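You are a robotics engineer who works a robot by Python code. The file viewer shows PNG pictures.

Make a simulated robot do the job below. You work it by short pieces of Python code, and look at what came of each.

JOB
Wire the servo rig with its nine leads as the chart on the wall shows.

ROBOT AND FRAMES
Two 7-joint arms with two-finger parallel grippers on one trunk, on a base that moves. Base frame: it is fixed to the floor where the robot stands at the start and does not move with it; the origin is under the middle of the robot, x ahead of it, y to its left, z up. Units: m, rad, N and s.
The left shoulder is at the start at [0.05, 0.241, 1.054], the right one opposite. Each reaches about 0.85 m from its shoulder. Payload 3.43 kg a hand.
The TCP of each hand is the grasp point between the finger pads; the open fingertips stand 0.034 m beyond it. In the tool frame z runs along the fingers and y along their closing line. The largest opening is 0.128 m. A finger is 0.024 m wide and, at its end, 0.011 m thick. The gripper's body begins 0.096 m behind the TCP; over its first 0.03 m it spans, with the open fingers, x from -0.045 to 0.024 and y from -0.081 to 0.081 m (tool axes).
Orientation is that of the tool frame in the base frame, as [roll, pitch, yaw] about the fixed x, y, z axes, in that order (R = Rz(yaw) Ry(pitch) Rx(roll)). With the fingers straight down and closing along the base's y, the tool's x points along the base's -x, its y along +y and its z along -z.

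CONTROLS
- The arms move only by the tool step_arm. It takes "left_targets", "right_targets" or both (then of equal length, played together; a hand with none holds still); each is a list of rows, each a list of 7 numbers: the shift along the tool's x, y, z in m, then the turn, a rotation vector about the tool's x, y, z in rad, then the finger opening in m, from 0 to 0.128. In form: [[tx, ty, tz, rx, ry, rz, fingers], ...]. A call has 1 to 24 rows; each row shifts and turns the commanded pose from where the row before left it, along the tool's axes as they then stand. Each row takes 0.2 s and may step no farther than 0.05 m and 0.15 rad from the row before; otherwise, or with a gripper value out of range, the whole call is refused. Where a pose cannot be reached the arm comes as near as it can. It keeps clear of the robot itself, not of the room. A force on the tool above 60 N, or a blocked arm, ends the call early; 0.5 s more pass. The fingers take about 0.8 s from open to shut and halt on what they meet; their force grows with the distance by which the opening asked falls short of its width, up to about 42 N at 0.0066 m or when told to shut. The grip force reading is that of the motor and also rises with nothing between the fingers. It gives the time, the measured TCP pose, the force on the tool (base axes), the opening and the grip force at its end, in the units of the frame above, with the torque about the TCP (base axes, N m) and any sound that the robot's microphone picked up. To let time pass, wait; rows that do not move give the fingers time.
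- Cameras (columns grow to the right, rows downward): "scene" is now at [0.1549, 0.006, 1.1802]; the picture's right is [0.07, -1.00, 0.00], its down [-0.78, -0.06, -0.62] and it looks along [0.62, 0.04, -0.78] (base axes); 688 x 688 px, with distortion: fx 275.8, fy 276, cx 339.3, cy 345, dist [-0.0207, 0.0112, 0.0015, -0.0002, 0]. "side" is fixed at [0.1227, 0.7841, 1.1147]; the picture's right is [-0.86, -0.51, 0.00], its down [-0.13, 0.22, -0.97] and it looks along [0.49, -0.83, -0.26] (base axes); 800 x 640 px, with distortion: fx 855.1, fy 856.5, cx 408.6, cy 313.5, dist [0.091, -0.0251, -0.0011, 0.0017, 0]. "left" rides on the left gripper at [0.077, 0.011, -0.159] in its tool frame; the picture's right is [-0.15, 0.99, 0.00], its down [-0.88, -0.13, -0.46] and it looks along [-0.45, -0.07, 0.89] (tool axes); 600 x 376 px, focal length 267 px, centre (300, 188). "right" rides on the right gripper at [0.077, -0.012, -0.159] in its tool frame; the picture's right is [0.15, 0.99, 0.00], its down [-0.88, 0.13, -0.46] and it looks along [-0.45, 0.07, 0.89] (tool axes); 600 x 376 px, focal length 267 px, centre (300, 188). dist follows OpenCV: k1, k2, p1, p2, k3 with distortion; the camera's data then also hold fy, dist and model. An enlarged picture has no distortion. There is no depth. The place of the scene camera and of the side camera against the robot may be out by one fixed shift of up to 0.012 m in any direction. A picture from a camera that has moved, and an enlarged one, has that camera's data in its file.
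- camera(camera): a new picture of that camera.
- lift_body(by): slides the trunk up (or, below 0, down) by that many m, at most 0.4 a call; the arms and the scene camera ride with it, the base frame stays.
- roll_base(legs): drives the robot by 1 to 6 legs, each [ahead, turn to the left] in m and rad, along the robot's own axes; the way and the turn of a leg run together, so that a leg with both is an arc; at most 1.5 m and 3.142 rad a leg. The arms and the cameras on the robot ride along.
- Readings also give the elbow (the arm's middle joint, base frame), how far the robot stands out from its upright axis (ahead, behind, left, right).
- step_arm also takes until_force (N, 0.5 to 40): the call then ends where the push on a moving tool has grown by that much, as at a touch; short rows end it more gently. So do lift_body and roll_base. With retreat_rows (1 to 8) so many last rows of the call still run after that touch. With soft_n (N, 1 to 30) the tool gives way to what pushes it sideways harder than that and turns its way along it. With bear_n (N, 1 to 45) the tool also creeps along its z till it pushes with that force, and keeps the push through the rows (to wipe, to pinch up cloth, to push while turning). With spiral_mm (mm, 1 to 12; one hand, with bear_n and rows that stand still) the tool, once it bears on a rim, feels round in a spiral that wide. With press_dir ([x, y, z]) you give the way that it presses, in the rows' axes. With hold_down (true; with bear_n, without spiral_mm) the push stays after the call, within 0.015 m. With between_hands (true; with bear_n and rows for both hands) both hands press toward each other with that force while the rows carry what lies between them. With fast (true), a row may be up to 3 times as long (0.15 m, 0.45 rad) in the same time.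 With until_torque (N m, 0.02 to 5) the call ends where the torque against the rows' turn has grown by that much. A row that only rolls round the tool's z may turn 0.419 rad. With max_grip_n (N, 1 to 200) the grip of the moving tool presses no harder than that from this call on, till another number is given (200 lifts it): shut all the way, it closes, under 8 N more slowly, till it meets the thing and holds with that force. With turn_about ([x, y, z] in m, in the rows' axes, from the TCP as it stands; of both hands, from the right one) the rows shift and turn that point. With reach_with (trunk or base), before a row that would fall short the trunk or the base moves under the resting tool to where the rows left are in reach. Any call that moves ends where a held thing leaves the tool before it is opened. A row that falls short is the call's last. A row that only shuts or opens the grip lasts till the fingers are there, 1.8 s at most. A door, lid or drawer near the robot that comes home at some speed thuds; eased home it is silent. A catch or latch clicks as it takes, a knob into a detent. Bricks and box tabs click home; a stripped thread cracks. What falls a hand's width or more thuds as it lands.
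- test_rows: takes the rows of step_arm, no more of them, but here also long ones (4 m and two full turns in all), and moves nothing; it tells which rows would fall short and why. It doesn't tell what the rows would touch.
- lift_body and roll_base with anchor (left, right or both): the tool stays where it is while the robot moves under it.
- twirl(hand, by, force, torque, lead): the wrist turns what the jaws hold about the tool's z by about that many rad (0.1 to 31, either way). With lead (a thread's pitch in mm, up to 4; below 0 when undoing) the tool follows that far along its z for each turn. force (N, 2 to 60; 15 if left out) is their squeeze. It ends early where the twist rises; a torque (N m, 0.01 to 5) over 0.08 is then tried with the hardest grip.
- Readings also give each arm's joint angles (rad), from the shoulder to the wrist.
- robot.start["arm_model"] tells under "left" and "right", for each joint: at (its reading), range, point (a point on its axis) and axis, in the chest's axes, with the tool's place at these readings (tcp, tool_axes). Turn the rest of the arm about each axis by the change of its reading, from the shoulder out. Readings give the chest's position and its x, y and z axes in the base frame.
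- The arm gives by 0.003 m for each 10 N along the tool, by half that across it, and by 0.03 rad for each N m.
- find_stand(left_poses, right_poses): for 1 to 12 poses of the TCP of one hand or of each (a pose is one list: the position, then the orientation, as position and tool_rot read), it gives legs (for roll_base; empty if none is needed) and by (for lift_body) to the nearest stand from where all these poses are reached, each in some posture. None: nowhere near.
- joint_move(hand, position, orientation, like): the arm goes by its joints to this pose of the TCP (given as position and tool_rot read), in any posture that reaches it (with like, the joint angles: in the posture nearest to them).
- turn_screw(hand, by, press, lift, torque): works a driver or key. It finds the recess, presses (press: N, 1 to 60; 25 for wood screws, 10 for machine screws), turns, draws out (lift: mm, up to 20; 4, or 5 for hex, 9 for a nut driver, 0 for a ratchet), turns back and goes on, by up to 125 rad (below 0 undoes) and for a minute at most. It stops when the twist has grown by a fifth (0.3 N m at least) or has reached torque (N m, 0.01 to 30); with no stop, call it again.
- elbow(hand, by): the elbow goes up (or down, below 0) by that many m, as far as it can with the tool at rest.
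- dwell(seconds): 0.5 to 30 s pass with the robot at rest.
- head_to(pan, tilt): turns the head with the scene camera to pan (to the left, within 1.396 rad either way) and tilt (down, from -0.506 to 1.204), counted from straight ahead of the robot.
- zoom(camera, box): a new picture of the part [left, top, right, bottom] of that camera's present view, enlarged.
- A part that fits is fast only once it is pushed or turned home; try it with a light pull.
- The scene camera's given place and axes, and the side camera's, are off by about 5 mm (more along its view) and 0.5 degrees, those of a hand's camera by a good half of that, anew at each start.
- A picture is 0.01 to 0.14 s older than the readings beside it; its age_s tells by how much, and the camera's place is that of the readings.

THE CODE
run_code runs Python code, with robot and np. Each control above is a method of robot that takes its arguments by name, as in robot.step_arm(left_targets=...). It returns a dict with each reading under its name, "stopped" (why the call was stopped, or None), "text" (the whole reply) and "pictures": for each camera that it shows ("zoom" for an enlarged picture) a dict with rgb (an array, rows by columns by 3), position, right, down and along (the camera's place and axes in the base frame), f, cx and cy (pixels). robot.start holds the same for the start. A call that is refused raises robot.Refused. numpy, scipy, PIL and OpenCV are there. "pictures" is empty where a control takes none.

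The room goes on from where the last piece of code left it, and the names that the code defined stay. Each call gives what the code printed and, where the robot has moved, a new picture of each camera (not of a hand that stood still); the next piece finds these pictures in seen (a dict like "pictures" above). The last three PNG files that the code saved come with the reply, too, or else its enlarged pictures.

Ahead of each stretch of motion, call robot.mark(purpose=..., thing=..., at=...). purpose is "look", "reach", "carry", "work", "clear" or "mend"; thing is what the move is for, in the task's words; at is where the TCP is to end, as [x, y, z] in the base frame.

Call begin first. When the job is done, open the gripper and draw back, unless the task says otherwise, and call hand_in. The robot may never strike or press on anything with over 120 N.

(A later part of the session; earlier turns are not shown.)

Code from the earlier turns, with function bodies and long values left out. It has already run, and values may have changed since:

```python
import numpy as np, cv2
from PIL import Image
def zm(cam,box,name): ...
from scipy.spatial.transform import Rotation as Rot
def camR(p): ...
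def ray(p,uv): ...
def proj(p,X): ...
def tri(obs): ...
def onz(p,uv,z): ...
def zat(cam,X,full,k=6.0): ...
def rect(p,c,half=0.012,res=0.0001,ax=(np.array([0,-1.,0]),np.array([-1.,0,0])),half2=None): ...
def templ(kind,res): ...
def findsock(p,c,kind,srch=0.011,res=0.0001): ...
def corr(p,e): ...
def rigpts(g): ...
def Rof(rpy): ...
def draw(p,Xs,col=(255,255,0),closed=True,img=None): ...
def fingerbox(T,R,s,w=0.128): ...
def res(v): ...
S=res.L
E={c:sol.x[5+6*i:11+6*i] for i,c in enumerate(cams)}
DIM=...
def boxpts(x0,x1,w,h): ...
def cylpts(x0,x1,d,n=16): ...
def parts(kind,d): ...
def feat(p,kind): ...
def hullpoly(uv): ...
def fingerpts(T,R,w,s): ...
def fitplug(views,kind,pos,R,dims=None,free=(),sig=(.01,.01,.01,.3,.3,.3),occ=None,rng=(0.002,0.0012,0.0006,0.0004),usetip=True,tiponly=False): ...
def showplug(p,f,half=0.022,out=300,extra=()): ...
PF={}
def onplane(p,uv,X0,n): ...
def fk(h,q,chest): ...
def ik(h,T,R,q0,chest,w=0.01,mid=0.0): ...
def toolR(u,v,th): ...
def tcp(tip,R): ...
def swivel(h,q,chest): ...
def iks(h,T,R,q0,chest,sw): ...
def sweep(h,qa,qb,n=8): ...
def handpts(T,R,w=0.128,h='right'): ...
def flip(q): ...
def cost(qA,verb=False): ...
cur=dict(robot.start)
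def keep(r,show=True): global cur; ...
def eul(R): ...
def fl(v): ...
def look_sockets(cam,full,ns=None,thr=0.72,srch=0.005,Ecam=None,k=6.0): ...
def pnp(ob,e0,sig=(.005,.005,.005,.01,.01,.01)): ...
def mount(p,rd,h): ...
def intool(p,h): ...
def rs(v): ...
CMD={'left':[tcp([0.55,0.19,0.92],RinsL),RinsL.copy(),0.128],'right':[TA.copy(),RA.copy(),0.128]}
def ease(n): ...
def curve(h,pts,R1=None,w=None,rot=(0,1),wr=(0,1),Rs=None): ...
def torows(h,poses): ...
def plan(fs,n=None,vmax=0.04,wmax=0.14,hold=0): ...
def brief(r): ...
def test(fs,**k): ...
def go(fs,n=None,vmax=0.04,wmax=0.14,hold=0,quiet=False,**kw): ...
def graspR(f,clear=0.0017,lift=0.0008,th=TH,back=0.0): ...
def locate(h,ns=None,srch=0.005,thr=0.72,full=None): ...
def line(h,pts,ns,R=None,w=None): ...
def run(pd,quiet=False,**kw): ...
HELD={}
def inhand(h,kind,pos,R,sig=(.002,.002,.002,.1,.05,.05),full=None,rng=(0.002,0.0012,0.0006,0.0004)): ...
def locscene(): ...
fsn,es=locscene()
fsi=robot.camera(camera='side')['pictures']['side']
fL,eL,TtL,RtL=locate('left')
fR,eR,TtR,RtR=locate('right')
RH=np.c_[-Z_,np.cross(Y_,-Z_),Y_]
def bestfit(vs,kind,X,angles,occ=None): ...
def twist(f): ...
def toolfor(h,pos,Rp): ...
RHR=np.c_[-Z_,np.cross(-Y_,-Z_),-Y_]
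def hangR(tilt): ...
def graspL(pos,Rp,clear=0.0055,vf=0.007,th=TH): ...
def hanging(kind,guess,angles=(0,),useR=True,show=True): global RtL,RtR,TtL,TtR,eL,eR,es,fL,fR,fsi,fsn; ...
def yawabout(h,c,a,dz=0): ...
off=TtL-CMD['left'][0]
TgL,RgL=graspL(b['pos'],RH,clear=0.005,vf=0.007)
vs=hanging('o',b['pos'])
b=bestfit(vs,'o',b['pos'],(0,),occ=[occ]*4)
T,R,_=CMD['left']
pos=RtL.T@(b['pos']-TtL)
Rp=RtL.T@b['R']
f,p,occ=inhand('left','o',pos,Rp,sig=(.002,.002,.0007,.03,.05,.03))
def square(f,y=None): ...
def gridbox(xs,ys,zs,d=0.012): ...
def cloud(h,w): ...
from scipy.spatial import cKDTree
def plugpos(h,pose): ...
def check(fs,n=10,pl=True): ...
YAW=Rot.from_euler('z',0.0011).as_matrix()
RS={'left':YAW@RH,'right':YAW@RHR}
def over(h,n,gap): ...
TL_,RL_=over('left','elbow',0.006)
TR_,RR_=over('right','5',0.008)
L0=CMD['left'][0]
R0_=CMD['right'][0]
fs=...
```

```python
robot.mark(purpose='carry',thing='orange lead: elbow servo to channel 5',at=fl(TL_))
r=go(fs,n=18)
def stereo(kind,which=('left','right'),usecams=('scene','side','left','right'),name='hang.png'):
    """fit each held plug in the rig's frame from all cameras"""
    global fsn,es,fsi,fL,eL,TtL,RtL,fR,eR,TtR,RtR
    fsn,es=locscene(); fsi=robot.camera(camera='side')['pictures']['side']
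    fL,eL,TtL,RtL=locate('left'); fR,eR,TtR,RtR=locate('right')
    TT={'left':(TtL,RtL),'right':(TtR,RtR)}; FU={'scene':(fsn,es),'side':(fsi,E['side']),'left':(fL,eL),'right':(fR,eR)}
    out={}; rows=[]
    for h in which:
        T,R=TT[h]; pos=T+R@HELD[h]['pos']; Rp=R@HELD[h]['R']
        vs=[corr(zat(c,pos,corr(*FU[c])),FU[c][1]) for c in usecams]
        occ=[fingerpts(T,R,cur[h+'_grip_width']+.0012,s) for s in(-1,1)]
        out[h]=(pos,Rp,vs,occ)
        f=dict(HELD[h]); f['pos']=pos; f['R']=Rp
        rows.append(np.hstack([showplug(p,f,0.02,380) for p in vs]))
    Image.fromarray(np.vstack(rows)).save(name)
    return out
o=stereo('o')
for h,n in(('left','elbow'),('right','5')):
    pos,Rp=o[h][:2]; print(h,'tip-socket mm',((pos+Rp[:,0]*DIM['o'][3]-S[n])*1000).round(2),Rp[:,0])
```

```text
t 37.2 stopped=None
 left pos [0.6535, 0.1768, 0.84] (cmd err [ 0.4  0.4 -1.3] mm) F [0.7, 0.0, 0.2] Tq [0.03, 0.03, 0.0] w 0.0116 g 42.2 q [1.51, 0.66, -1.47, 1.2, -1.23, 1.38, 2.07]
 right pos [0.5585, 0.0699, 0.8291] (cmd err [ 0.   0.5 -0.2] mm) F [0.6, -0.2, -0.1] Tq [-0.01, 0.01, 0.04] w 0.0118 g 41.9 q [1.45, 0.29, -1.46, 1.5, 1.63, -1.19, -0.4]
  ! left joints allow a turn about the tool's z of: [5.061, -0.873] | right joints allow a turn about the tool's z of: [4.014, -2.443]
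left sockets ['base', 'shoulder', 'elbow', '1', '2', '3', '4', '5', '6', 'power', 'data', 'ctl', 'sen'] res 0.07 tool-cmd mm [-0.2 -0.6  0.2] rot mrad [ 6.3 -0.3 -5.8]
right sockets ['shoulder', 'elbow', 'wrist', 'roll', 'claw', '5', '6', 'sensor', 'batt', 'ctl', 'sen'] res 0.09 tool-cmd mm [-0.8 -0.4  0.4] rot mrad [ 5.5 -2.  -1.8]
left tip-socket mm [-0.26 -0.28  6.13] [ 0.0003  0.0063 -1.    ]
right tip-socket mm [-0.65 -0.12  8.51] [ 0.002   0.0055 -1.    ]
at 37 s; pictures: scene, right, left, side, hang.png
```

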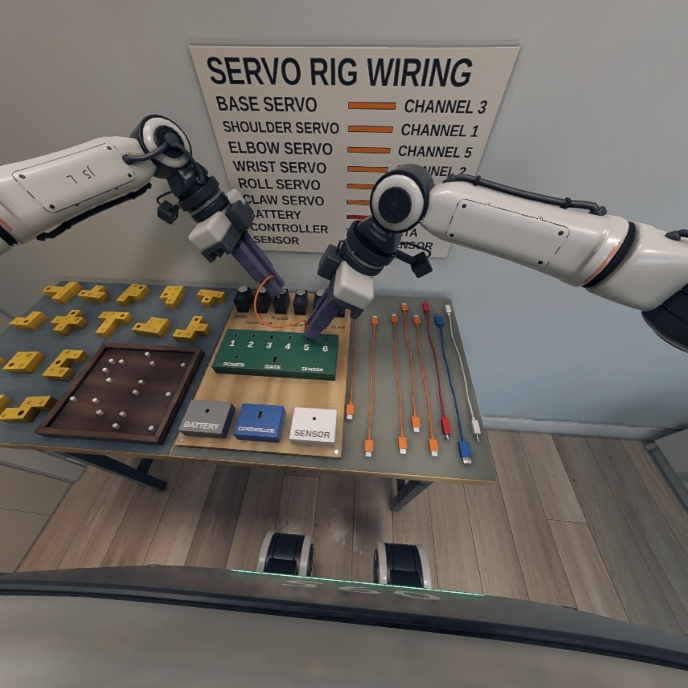

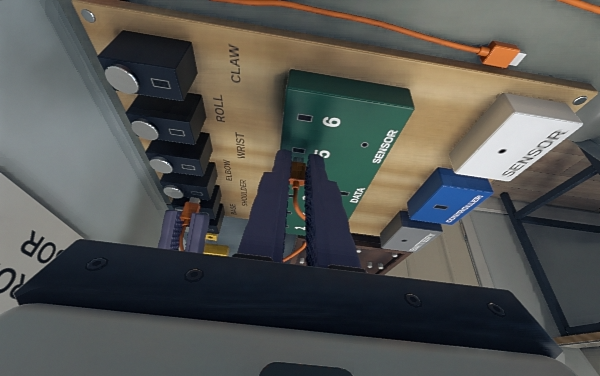

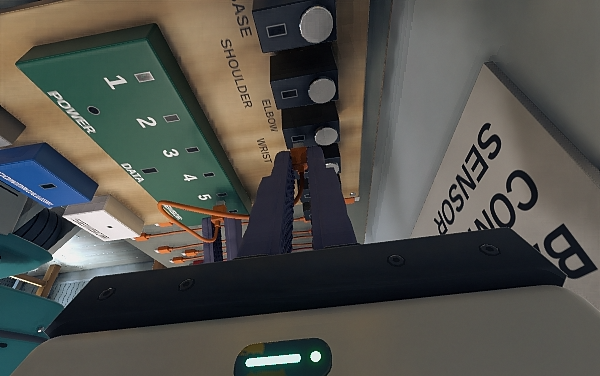

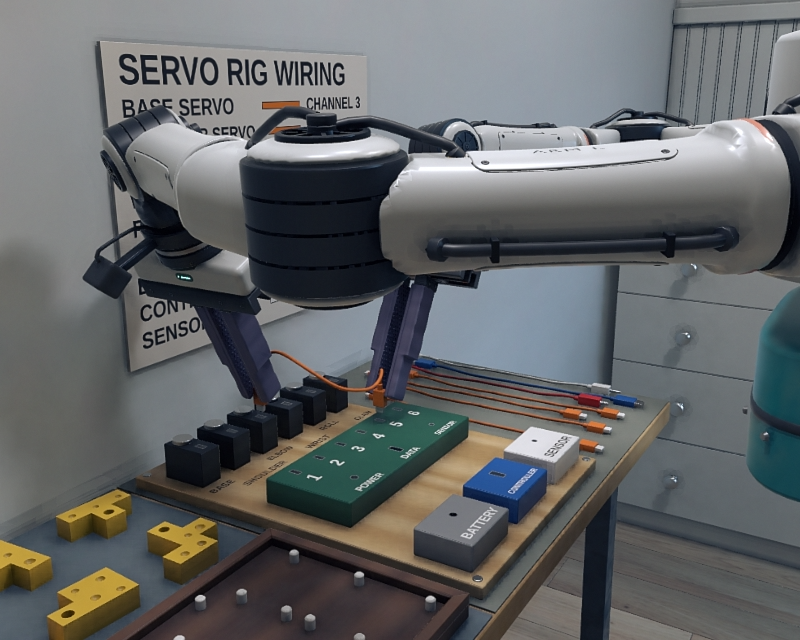

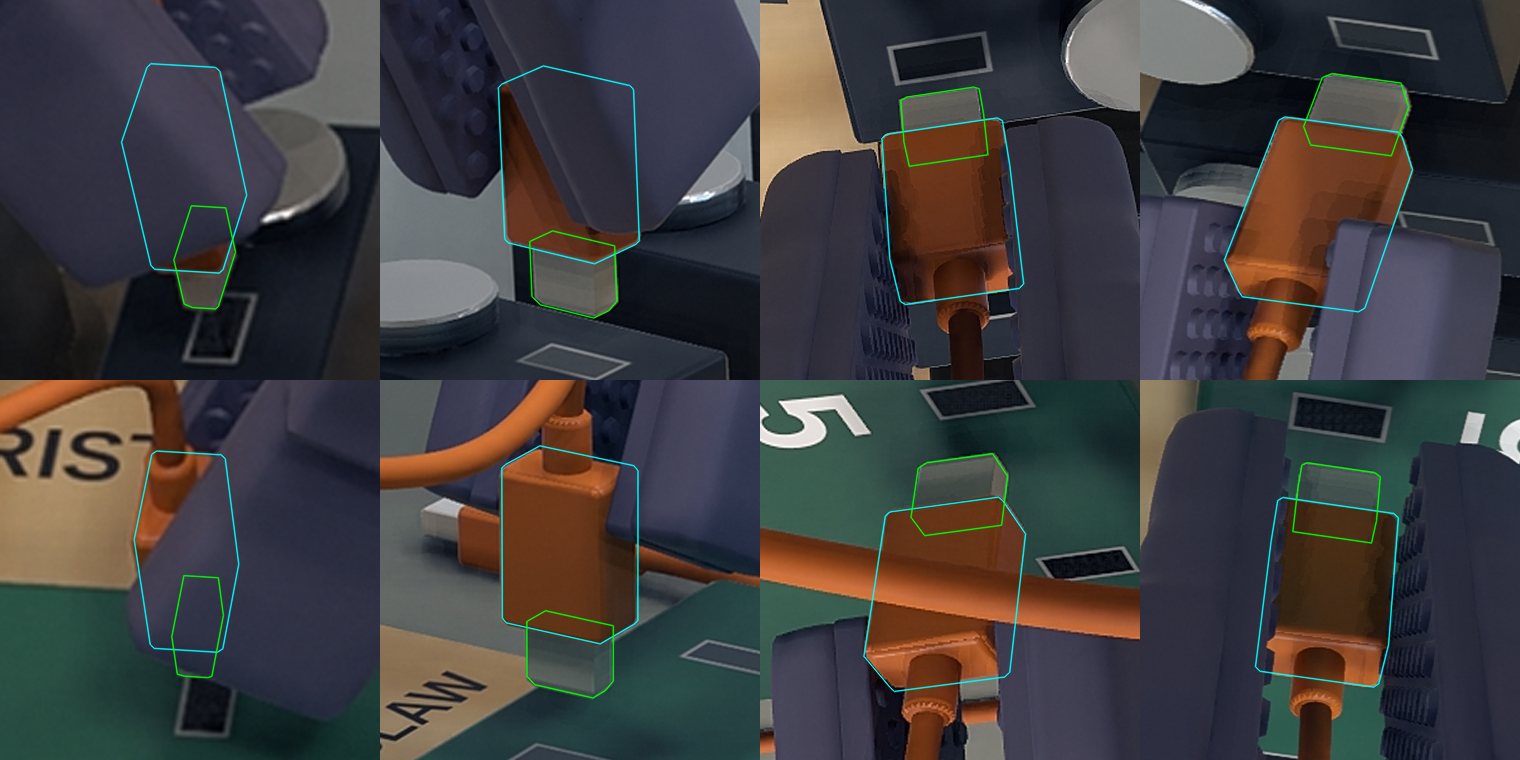

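```python
def tiperr(h,n,T,R):
    f=HELD[h]; return T+R@(f['pos']+f['R'][:,0]*f['d'][3])-S[n]
def insert(h,n,T,R,force=15,extra=0.0012,step=0.001):
    e=tiperr(h,n,T,R); C=CMD[h][0]; L=HELD[h]['d'][3]
    A=C-e+[0,0,0.0015]; B=C-e-[0,0,L+extra]
    robot.mark(purpose='work',thing='plug into '+n+' socket',at=fl(C-e-[0,0,L]))
    r=run({h:line(h,[A,B],[3,int(np.ceil((A[2]-B[2])/step))])},until_force=force)
    return r,C-e-[0,0,L]
r,seatL=insert('left','elbow',TtL,RtL)
fL,eL,TtL,RtL=locate('left'); print('tip-socket',tiperr('left','elbow',TtL,RtL)*1000)
o=stereo('o',which=('left',))
```

```text
t 40.1 stopped=None
 left pos [0.6536, 0.1778, 0.8304] (cmd err [0.3 1.1 3.6] mm) F [-0.9, 0.4, 8.1] Tq [-0.07, 0.06, 0.0] w 0.0116 g 41.9 q [1.49, 0.66, -1.48, 1.19, -1.24, 1.37, 2.05]
 right pos [0.558, 0.0698, 0.8296] (cmd err [-0.5  0.4  0.3] mm) F [-0.1, 0.5, -0.1] Tq [0.05, 0.0, 0.02] w 0.0118 g 42.2 q [1.45, 0.29, -1.46, 1.5, 1.64, -1.19, -0.4]
  ! left joints allow a turn about the tool's z of: [5.061, -1.047]
left sockets ['base', 'shoulder', '1', '2', '3', '4', '5', '6', 'power', 'data', 'sensor', 'ctl', 'sen'] res 0.11 tool-cmd mm [-0.2 -0.4  5. ] rot mrad [ 1.7 -2.5 -5.5]
tip-socket [ 0.1403 -0.0182 -3.5157]
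left sockets ['base', 'shoulder', '1', '2', '3', '4', '5', '6', 'power', 'data', 'sensor', 'ctl', 'sen'] res 0.11 tool-cmd mm [-0.2 -0.4  5. ] rot mrad [ 1.7 -2.5 -5.5]
right sockets ['wrist', 'roll', 'claw', '5', '6', 'sensor', 'batt', 'ctl', 'sen'] res 0.08 tool-cmd mm [-1.3 -0.5  0.9] rot mrad [ 5.4 -2.1 -1.9]
at 40 s; pictures: scene, left, side, hang.png
```

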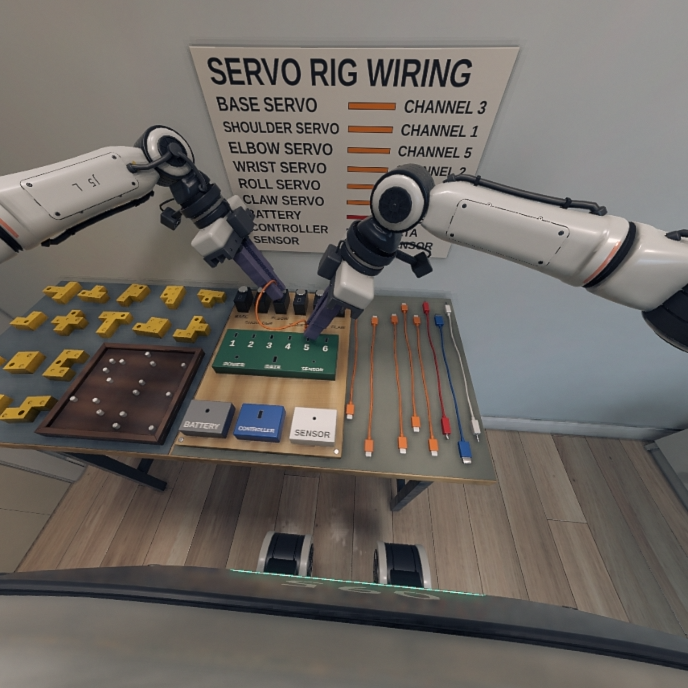

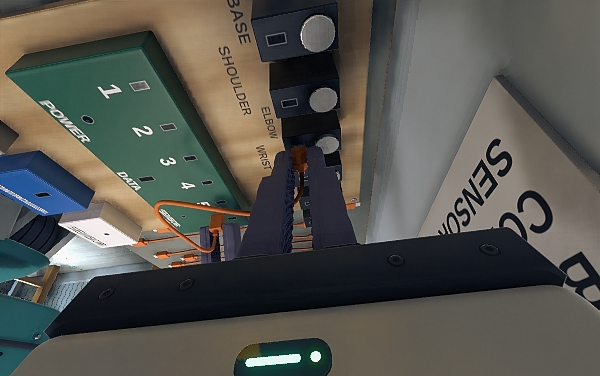

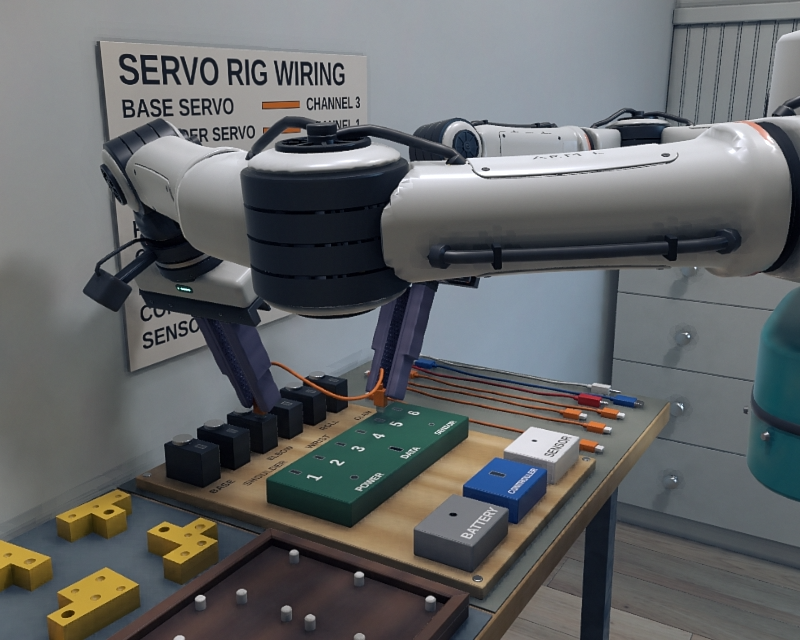

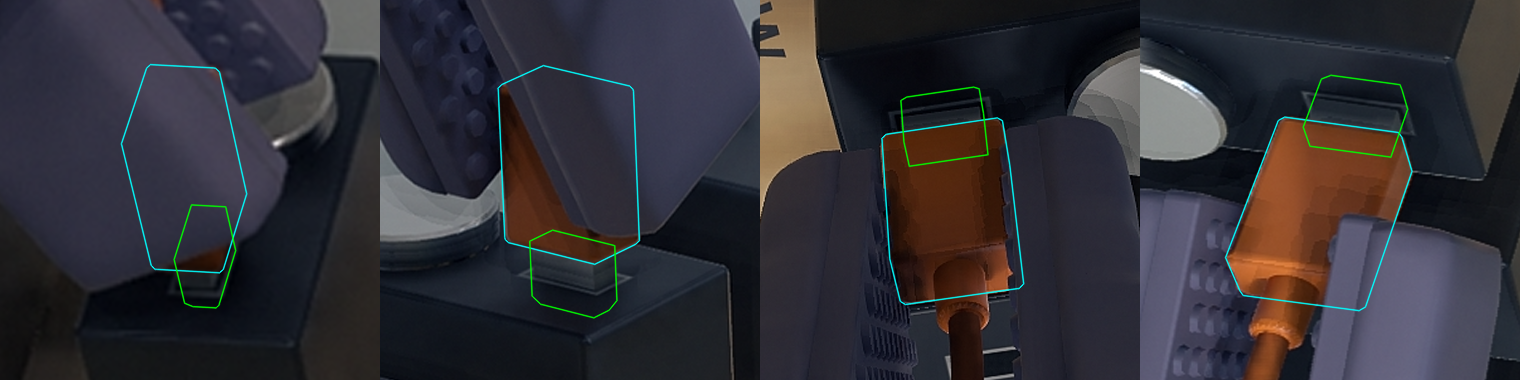

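```python
C=CMD['left'][0].copy()
robot.mark(purpose='work',thing='plug into elbow socket',at=fl(seatL))
r=run({'left':line('left',[C-[0,0,0.010]],[10])},until_force=12)
o=stereo('o',which=('left',)); print('tip-socket',tiperr('left','elbow',TtL,RtL)*1000)
```

```text
t 42.3 stopped=None
 left pos [0.6533, 0.1774, 0.8274] (cmd err [-0.   0.7 10.6] mm) F [-4.0, 3.8, 18.3] Tq [-0.05, 0.1, -0.05] w 0.0116 g 41.9 q [1.48, 0.66, -1.48, 1.19, -1.24, 1.35, 2.05]
 right pos [0.5567, 0.0686, 0.8319] (cmd err [-1.8 -0.8  2.6] mm) F [-0.1, 0.0, -0.5] Tq [-0.02, -0.01, 0.01] w 0.0118 g 42.2 q [1.45, 0.29, -1.46, 1.5, 1.64, -1.19, -0.4]
  ! left joints allow a turn about the tool's z of: [5.061, -1.047] | heard: snap
left sockets ['base', 'shoulder', '1', '2', '3', '4', '5', '6', 'power', 'data', 'sensor', 'ctl', 'sen'] res 0.09 tool-cmd mm [-0.1 -0.2 11.1] rot mrad [-1.7 -8.4 -5.8]
right sockets ['wrist', 'roll', 'claw', '5', '6', 'sensor', 'batt', 'ctl', 'sen'] res 0.11 tool-cmd mm [-1.8 -0.5  1.3] rot mrad [ 5.5 -3.1 -1.9]
tip-socket [ 0.4617 -0.047  -7.4209]
at 42 s; pictures: scene, left, side, hang.png
```

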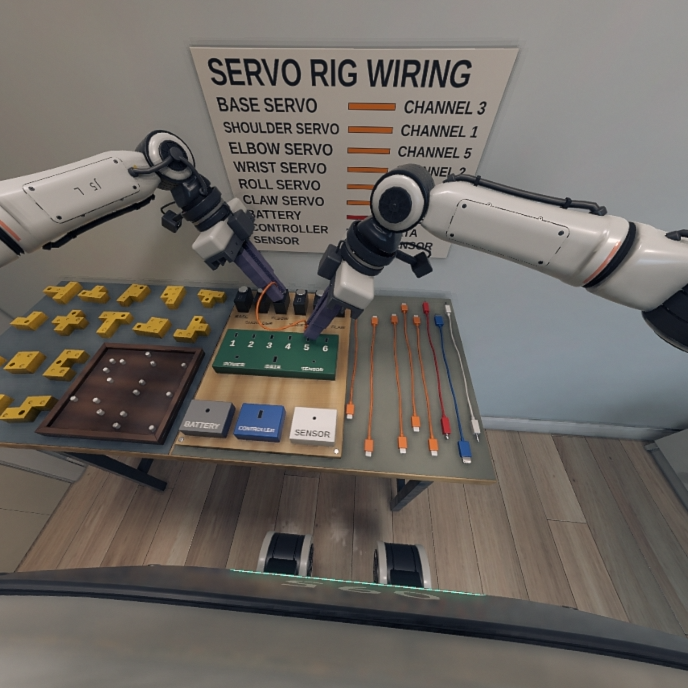

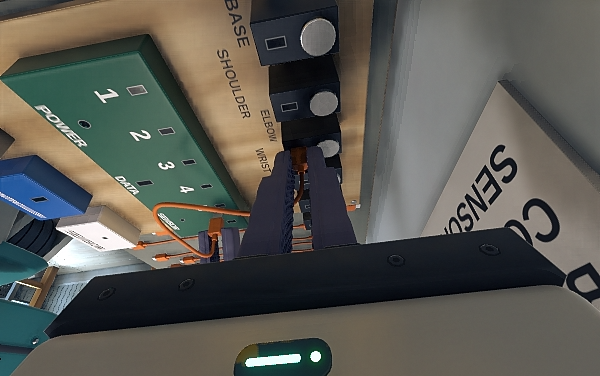

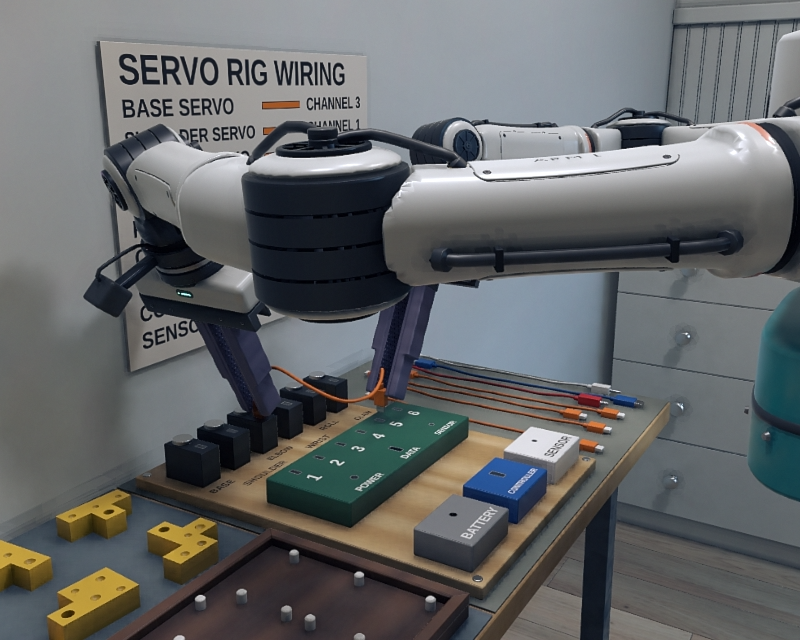

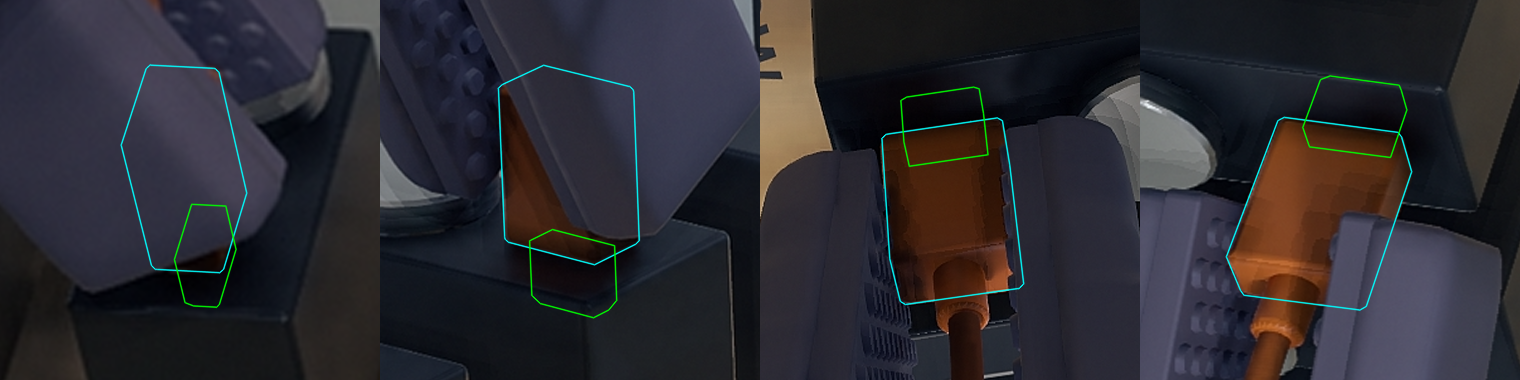

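```python
robot.mark(purpose='work',thing='light pull on the plug in the elbow socket',at=fl(seatL+[0,0,0.002]))
ps=line('left',[seatL+[0,0,0.002]],[4]); r=run({'left':ps+[ps[-1]]*2})
fL,eL,TtL,RtL=locate('left'); print('tip-socket',tiperr('left','elbow',TtL,RtL)*1000)
Image.fromarray(zat('scene',[0.61,0.14,0.81],corr(fsn,es),5)['rgb']).save('hang.png')
```

```text
t 43.6 stopped=None
 left pos [0.6535, 0.177, 0.8276] (cmd err [ 0.2  0.3 -2.4] mm) F [-0.1, -0.7, -1.7] Tq [-0.03, -0.06, 0.02] w 0.0116 g 41.7 q [1.49, 0.66, -1.48, 1.19, -1.24, 1.36, 2.06]
 right pos [0.5591, 0.0695, 0.8302] (cmd err [0.6 0.1 0.9] mm) F [0.0, 0.2, -0.4] Tq [0.0, 0.03, 0.0] w 0.0118 g 42.1 q [1.45, 0.29, -1.46, 1.5, 1.64, -1.19, -0.4]
  ! left_mean force: [0.42, -0.91, -2.03] | right_mean force: [-0.01, 0.01, 0.22] | left joints allow a turn about the tool's z of: [5.061, -1.047]
left sockets ['base', 'shoulder', '1', '2', '3', '4', '5', '6', 'power', 'data', 'sensor', 'ctl', 'sen'] res 0.11 tool-cmd mm [ 0.1 -0.6 -2. ] rot mrad [ 6.6 -0.8 -5.9]
tip-socket [ 0.3795  0.0147 -7.3764]
at 44 s; pictures: scene, side, hang.png
```

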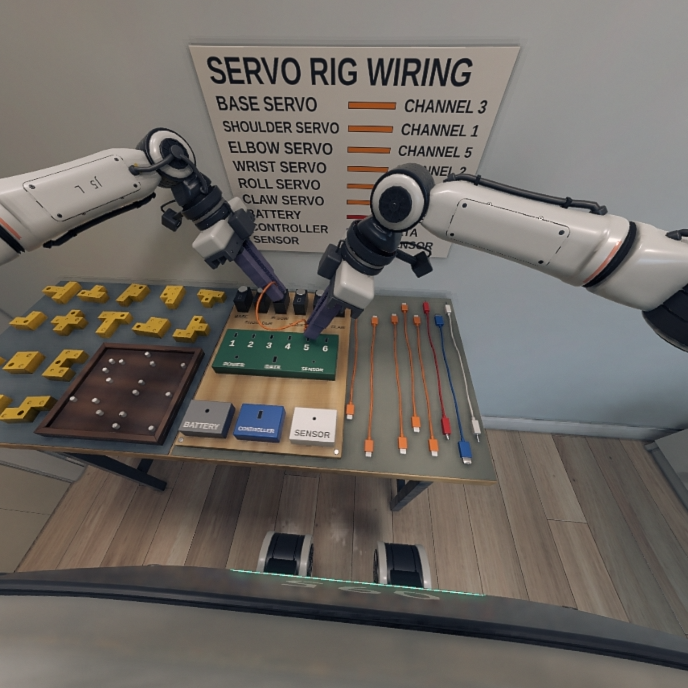

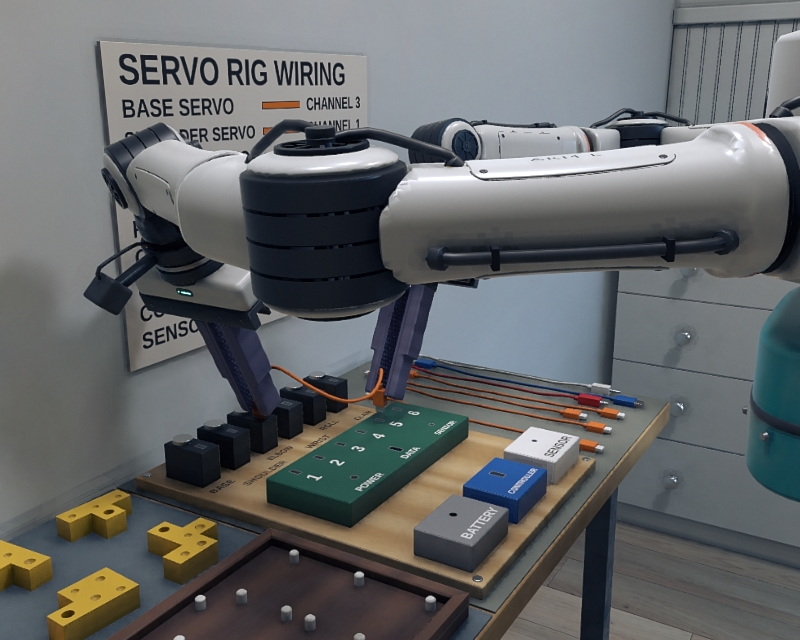

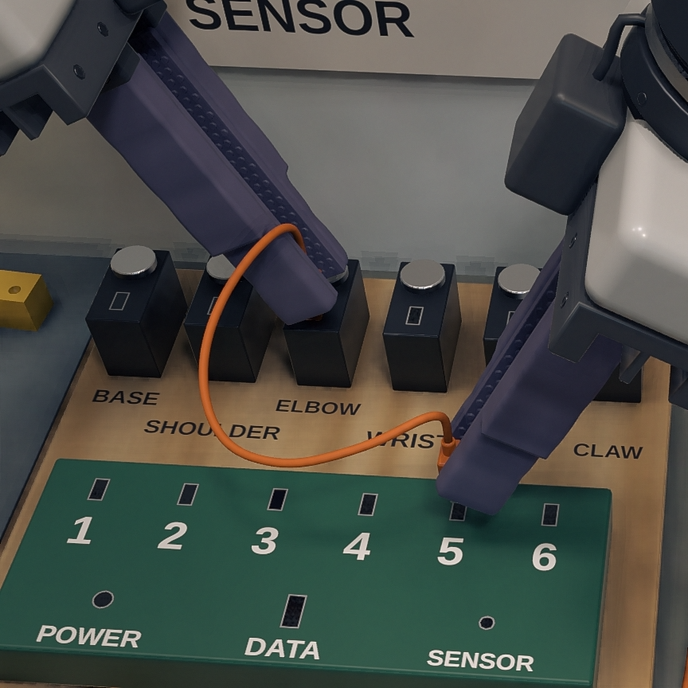

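```python
def release(h,seat,w=0.021,back=0.075,n=5):
    T,R,_=CMD[h]; T=np.array(seat)+[0,0,0.0005]
    ps=[(T,R,w),(T,R,w),(T,R,w)]+[(T+(-R[:,2]*back+[0,0,0.006])*s,R,w) for s in ease(n)]
    robot.mark(purpose='clear',thing='seated plug',at=fl(ps[-1][0]))
    return ps
r=run({'left':release('left',seatL,back=0.09)})
fR,eR,TtR,RtR=locate('right'); print('tip-socket',tiperr('right','5',TtR,RtR)*1000)
def insert(h,n,T,R,force=17,extra=0.010,step=0.0013):
    e=tiperr(h,n,T,R); C=CMD[h][0]; L=HELD[h]['d'][3]
    A=C-e+[0,0,0.0015]; B=C-e-[0,0,L+extra]
    robot.mark(purpose='work',thing='plug into '+n+' socket',at=fl(C-e-[0,0,L]))
    r=run({h:line(h,[A,B],[3,int(np.ceil((A[2]-B[2])/step))])},until_force=force)
    return r,C-e-[0,0,L]
r,seatR=insert('right','5',TtR,RtR)
o=stereo('o',which=('right',)); print('tip-socket',tiperr('right','5',TtR,RtR)*1000)
```

```text
t 45.7 stopped=None
 left pos [0.6523, 0.2166, 0.9158] (cmd err [-1.  -0.6  0.9] mm) F [0.3, 0.2, 0.4] Tq [-0.05, 0.0, -0.02] w 0.0209 g 0.0 q [1.63, 0.7, -1.43, 1.14, -1.19, 1.56, 2.03]
 right pos [0.559, 0.0695, 0.83] (cmd err [0.5 0.1 0.7] mm) F [0.3, 0.3, -0.3] Tq [0.04, 0.02, -0.01] w 0.0118 g 42.3 q [1.45, 0.29, -1.46, 1.5, 1.64, -1.19, -0.4]
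  ! left joints allow a turn about the tool's z of: [5.061, -1.047]
right sockets ['base', 'shoulder', 'wrist', 'roll', 'claw', '5', '6', 'sensor', 'batt', 'ctl', 'sen'] res 0.09 tool-cmd mm [-0.8 -0.5  0.6] rot mrad [ 5.5 -1.3 -2.1]
tip-socket [-0.69   -0.2873  8.7136]
t 49.5 stopped=None
 left pos [0.6522, 0.2164, 0.9152] (cmd err [-1.1 -0.8  0.3] mm) F [0.0, 0.7, -0.5] Tq [0.0, 0.01, 0.02] w 0.0209 g 0.0 q [1.63, 0.7, -1.43, 1.14, -1.19, 1.56, 2.03]
 right pos [0.5588, 0.0684, 0.8137] (cmd err [-0.3 -1.3 10.3] mm) F [-0.4, -4.0, 15.3] Tq [0.22, -0.01, -0.02] w 0.0118 g 42.1 q [1.42, 0.3, -1.47, 1.49, 1.61, -1.16, -0.42]
  ! right joints allow a turn about the tool's z of: [3.491, -2.443] | heard: snap
left sockets ['base', 'shoulder', 'wrist', 'roll', 'claw', '1', '2', '3', '4', 'power', 'data', 'sensor', 'batt', 'ctl', 'sen'] res 0.07 tool-cmd mm [-1.4 -1.6  1.1] rot mrad [ 6.9 -2.  -6. ]
right sockets ['base', 'shoulder', 'wrist', 'roll', 'claw', '6', 'sensor', 'batt', 'ctl', 'sen'] res 0.10 tool-cmd mm [-0.9 -0.7 10.2] rot mrad [18.2 -7.2 -2.1]
tip-socket [ 0.1641  0.4037 -7.3448]
at 50 s; pictures: scene, right, left, side, hang.png
```

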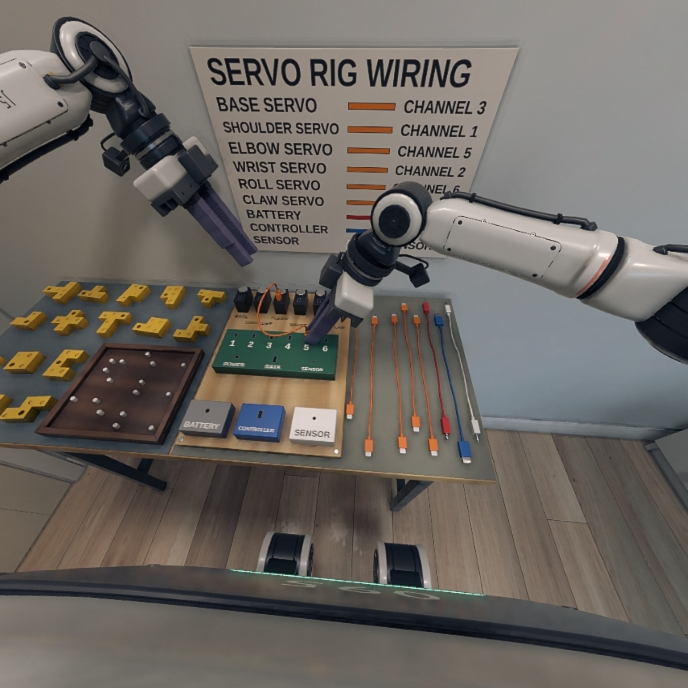

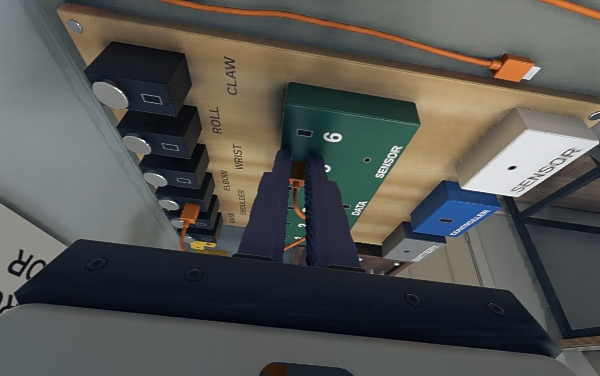

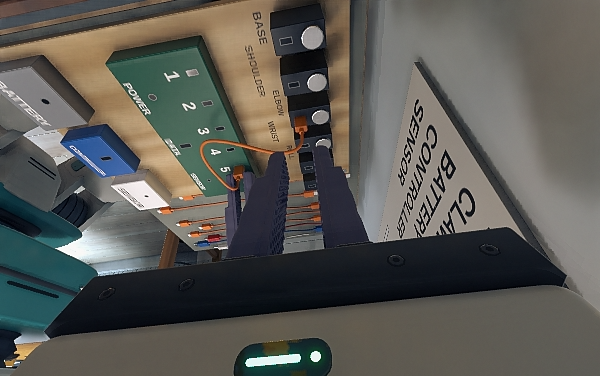

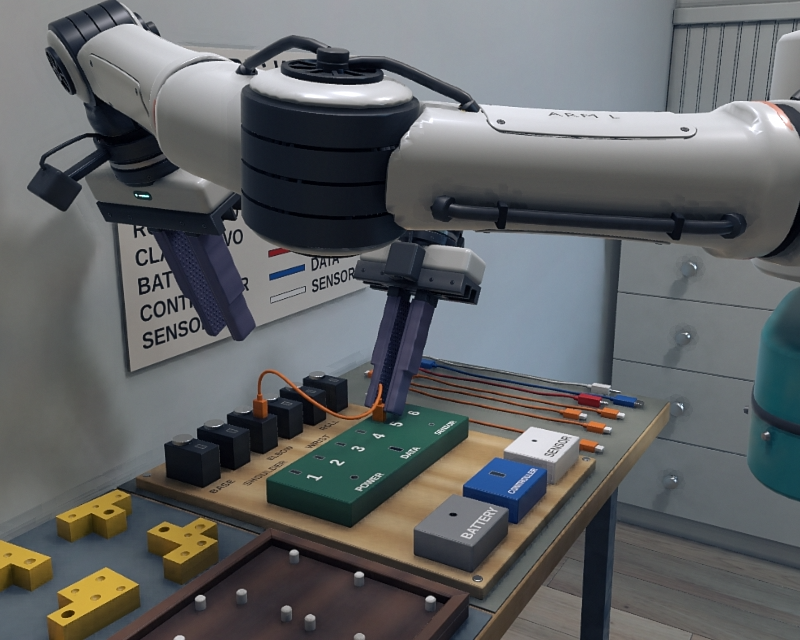

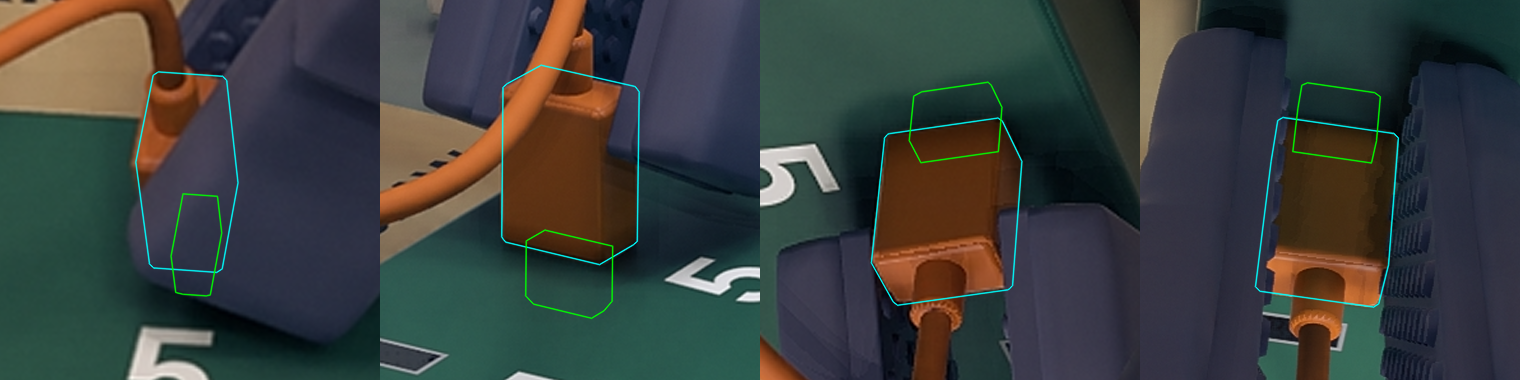

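```python
def pull(h,n,seat,up=0.003):
    robot.mark(purpose='work',thing='light pull on the plug in the '+n+' socket',at=fl(seat+[0,0,up]))
    ps=line(h,[seat+[0,0,up]],[4]); r=run({h:ps+[ps[-1]]*2})
    _,_,T,R=locate(h); e=tiperr(h,n,T,R)*1000; print('after pull tip-socket',e)
    return e[2]<-HELD[h]['d'][3]*1000+0.8
ok=pull('right','5',seatR)
if ok:
    r=run({'right':release('right',seatR,back=0.07)})
    fsn,es=locscene()
    pa=corr(zat('scene',[0.60,0.14,0.80],corr(fsn,es),5),es); pb=corr(zat('side',[0.60,0.14,0.80],corr(fsi,E['side']),3.5),E['side'])
    Image.fromarray(np.hstack([pa['rgb'][:640],pb['rgb']])).save('hang.png')
```

```text
t 50.8 stopped=None
 left pos [0.6543, 0.2162, 0.9143] (cmd err [ 1.  -1.  -0.6] mm) F [-0.1, -0.6, 0.5] Tq [0.02, 0.04, -0.01] w 0.0209 g 0.0 q [1.63, 0.7, -1.43, 1.13, -1.19, 1.56, 2.03]
 right pos [0.5594, 0.0699, 0.8141] (cmd err [ 0.3  0.2 -2.3] mm) F [1.1, 2.1, -6.5] Tq [-0.1, -0.05, -0.02] w 0.0118 g 41.8 q [1.44, 0.28, -1.49, 1.48, 1.63, -1.17, -0.41]
  ! left_mean force: [-0.17, -0.07, 0.12] | right_mean force: [0.29, 2.17, -5.9] | right joints allow a turn about the tool's z of: [3.491, -2.443]
right sockets ['base', 'shoulder', 'wrist', 'roll', 'claw', '6', 'sensor', 'batt', 'ctl', 'sen'] res 0.07 tool-cmd mm [-0.6  0.2 -2.1] rot mrad [-4.2  1.2 -2.4]
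after pull tip-socket [ 0.0868  0.273  -7.1316]
t 52.9 stopped=None
 left pos [0.654, 0.2161, 0.9141] (cmd err [ 0.7 -1.1 -0.8] mm) F [-1.1, 0.3, 0.6] Tq [0.02, -0.01, -0.01] w 0.0209 g 0.0 q [1.63, 0.7, -1.43, 1.13, -1.19, 1.56, 2.03]
 right pos [0.5591, 0.0355, 0.8823] (cmd err [-0.1 -2.1  0.3] mm) F [0.3, -0.3, 0.0] Tq [0.03, 0.02, 0.01] w 0.0208 g 0.1 q [1.52, 0.38, -1.39, 1.55, 1.72, -1.29, -0.41]
  ! right joints allow a turn about the tool's z of: [3.491, -2.443]
at 53 s; pictures: scene, right, side, hang.png
```

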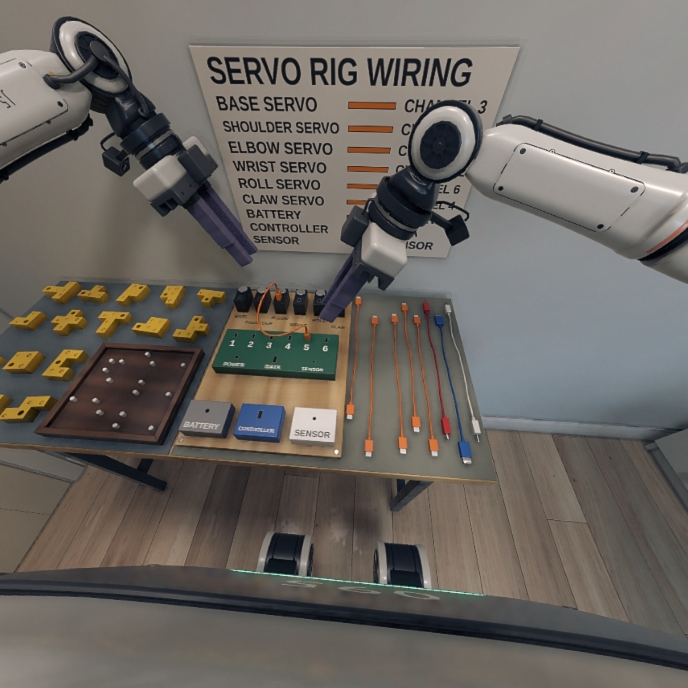

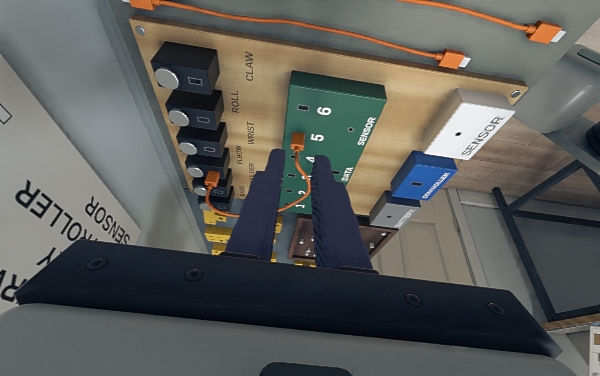

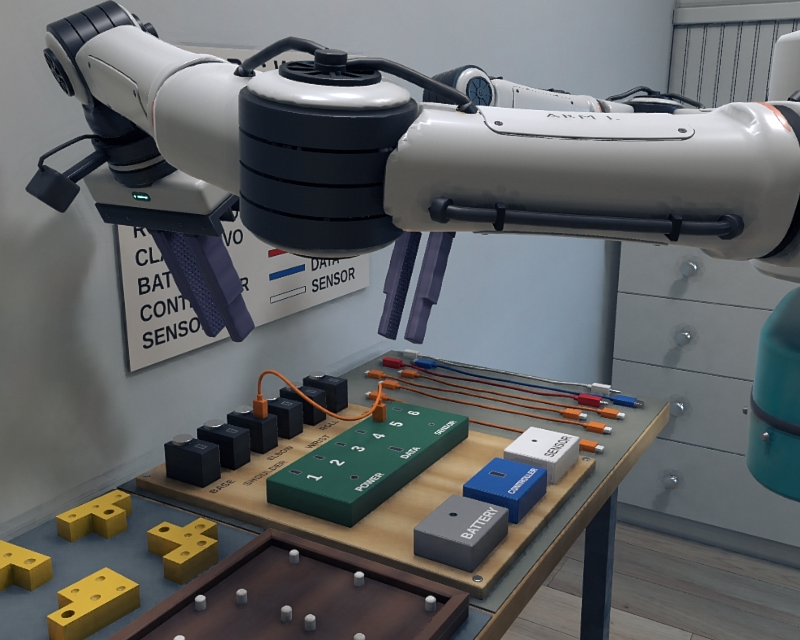

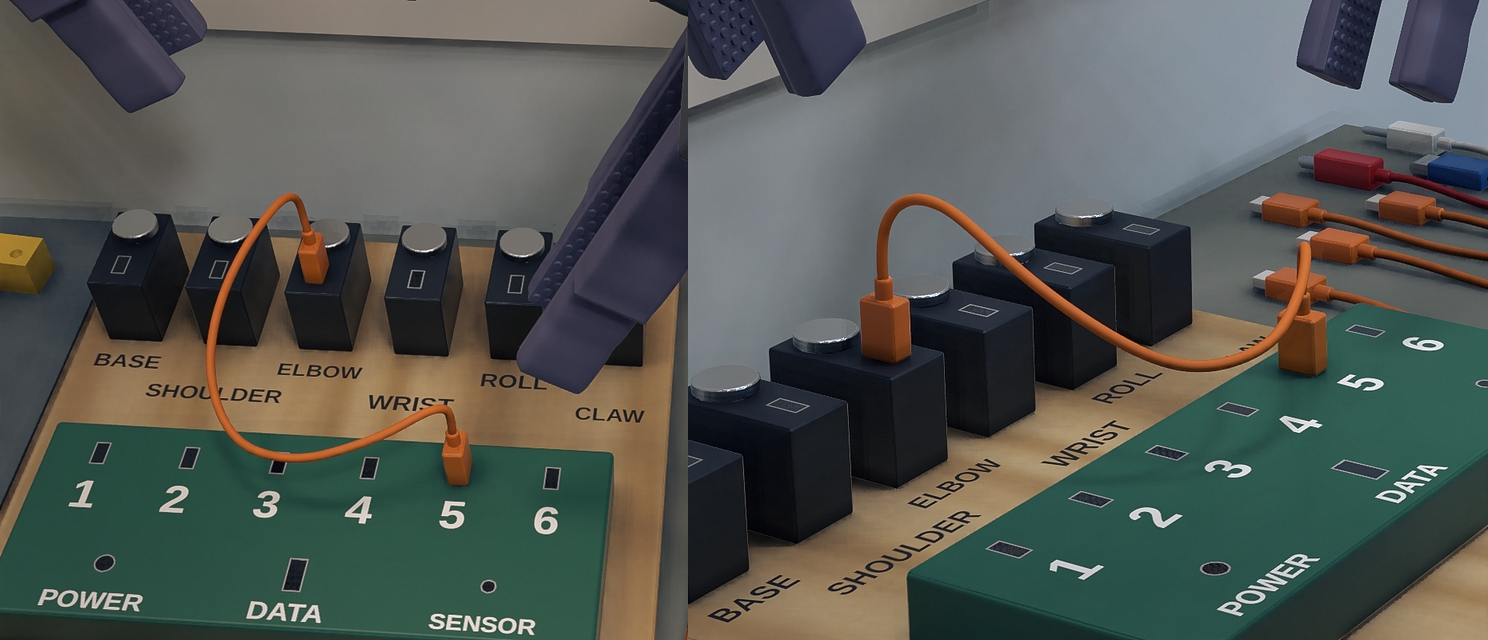

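```python
from scipy.interpolate import splprep,splev
def dens(P,n=300):
    t,_=splprep(np.array(P,float).T,s=0,k=3); return np.array(splev(np.linspace(0,1,n),t)).T
A=dens([(308,232),(302,206),(290,194),(262,220),(232,270),(212,330),(213,390),(235,438),(290,458),(350,447),(405,420),(440,408),(451,432)],14)
B=dens([(883,280),(885,225),(918,199),(970,228),(1030,280),(1100,333),(1180,364),(1250,355),(1292,310),(1304,250)])-[688,0]
for a in A:
    rs_=[tri([(pa,a),(pb,b_)]) for b_ in B]; er=np.array([x[1][0] for x in rs_])
    loc=[i for i in range(len(B)) if er[i]<0.0008 and er[i]<=er[max(i-1,0)] and er[i]<=er[min(i+1,len(B)-1)]]
    print([rs_[i][0].round(3).tolist() for i in loc])
```

```text
[[0.653, 0.164, 0.81], [0.631, 0.156, 0.829]]
[]
[[0.643, 0.179, 0.822], [0.624, 0.171, 0.839]]
[[0.607, 0.177, 0.835]]
[[0.592, 0.18, 0.829]]
[[0.577, 0.182, 0.822]]
[[0.562, 0.179, 0.815]]
[[0.548, 0.172, 0.809]]
[[0.539, 0.158, 0.806], [0.523, 0.15, 0.826]]
[[0.537, 0.141, 0.808]]
[[0.552, 0.131, 0.796], [0.54, 0.126, 0.81]]
[[0.569, 0.121, 0.786], [0.545, 0.113, 0.815]]
[[0.588, 0.109, 0.778], [0.553, 0.099, 0.817]]
[[0.578, 0.098, 0.778], [0.56, 0.093, 0.799]]
at 53 s; pictures: none, as the robot has not moved
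```

```python
def resync(h,T,R,tol=0.0025):
    if np.linalg.norm(T-CMD[h][0])>tol: print('resync',h,(T-CMD[h][0])*1000); CMD[h][0]=T.copy()
def topre(n,w=0.021,extra=None,dry=False):
    Tg,Rg=graspR(PF[n],lift=0.0); Tpre=Tg+[-0.010,0,0.020]; T0=CMD['right'][0]
    fs={'right':curve('right',[T0+[0,-0.04,0.03],Tpre+[-0.02,0,0.10],Tpre],Rg,w,rot=(0,0.85),wr=(0,0.5))}
    if extra: fs.update(extra)
    check(fs,pl=False); r=test(fs)
    if dry or 'every row' not in r['text']: return False
    robot.mark(purpose='reach',thing='lead '+n+', far plug',at=fl(Tpre))
    r=go(fs); return not r['stopped']
def lookplug(n):
    k=n[0]; full,e,Tt,Rt=locate('right')
    p=corr(zat('right',PF[n]['pos'],corr(full,e)),e)
    occ=[fingerpts(Tt,Rt,cur['right_grip_width'],s) for s in(-1,1)]
    f=fitplug([p],k,PF[n]['pos'],PF[n]['R'],occ=[occ],sig=(.003,.003,.0003,.01,.01,.1),usetip=k=='o',rng=(.003,.002,.0012,.0006,.0004))
    print('plug',f['pos'],f['R'][:,0],f['q'],'moved mm',(f['pos']-PF[n]['pos'])*1000)
    return f,p,occ,Tt,Rt
if topre('o2'):
    f,p,occ,Tt,Rt=lookplug('o2'); Image.fromarray(showplug(p,f,0.024,600,occ)).save('hang.png')
```

```text
s, hand gap, xmax, zminL, zminR, plug distance
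[[0.    0.1   0.2   0.3   0.4   0.5   0.6   0.7   0.8   0.9   1.   ]
 [0.138 0.148 0.157 0.167 0.175 0.174 0.172 0.176 0.179 0.182 0.183]
 [0.727 0.727 0.727 0.727 0.727 0.727 0.727 0.727 0.727 0.727 0.727]
 [0.879 0.879 0.879 0.879 0.879 0.879 0.879 0.879 0.879 0.879 0.879]
 [0.846 0.85  0.853 0.853 0.848 0.841 0.833 0.822 0.808 0.788 0.761]]
20 rows: every row is in reach
t 57.3 stopped=None
 left pos [0.654, 0.216, 0.9142] (cmd err [ 0.7 -1.2 -0.7] mm) F [0.0, -0.2, 0.2] Tq [-0.01, 0.0, -0.02] w 0.0209 g 0.1 q [1.66, 0.7, -1.47, 1.13, -1.16, 1.54, 2.03]
 right pos [0.6037, -0.0369, 0.7867] (cmd err [-0.9  0.2 -0.6] mm) F [-0.4, 0.2, 0.5] Tq [0.0, -0.05, 0.02] w 0.0208 g 0.0 q [1.72, 0.12, -2.25, 1.96, 0.43, -1.48, -0.86]
  ! right joints allow a turn about the tool's z of: [5.411, -2.443]
right sockets ['wrist', 'roll', 'claw'] res 0.05 tool-cmd mm [-0.7 -1.1  0.3] rot mrad [-2.   2.7  4.2]
plug [ 0.6517 -0.038   0.7447] [ 0.9996 -0.0277 -0.0097] (90, 0.054253101549748196) moved mm [-0.2318  0.0221  0.0304]
at 57 s; pictures: scene, right, side, hang.png
```

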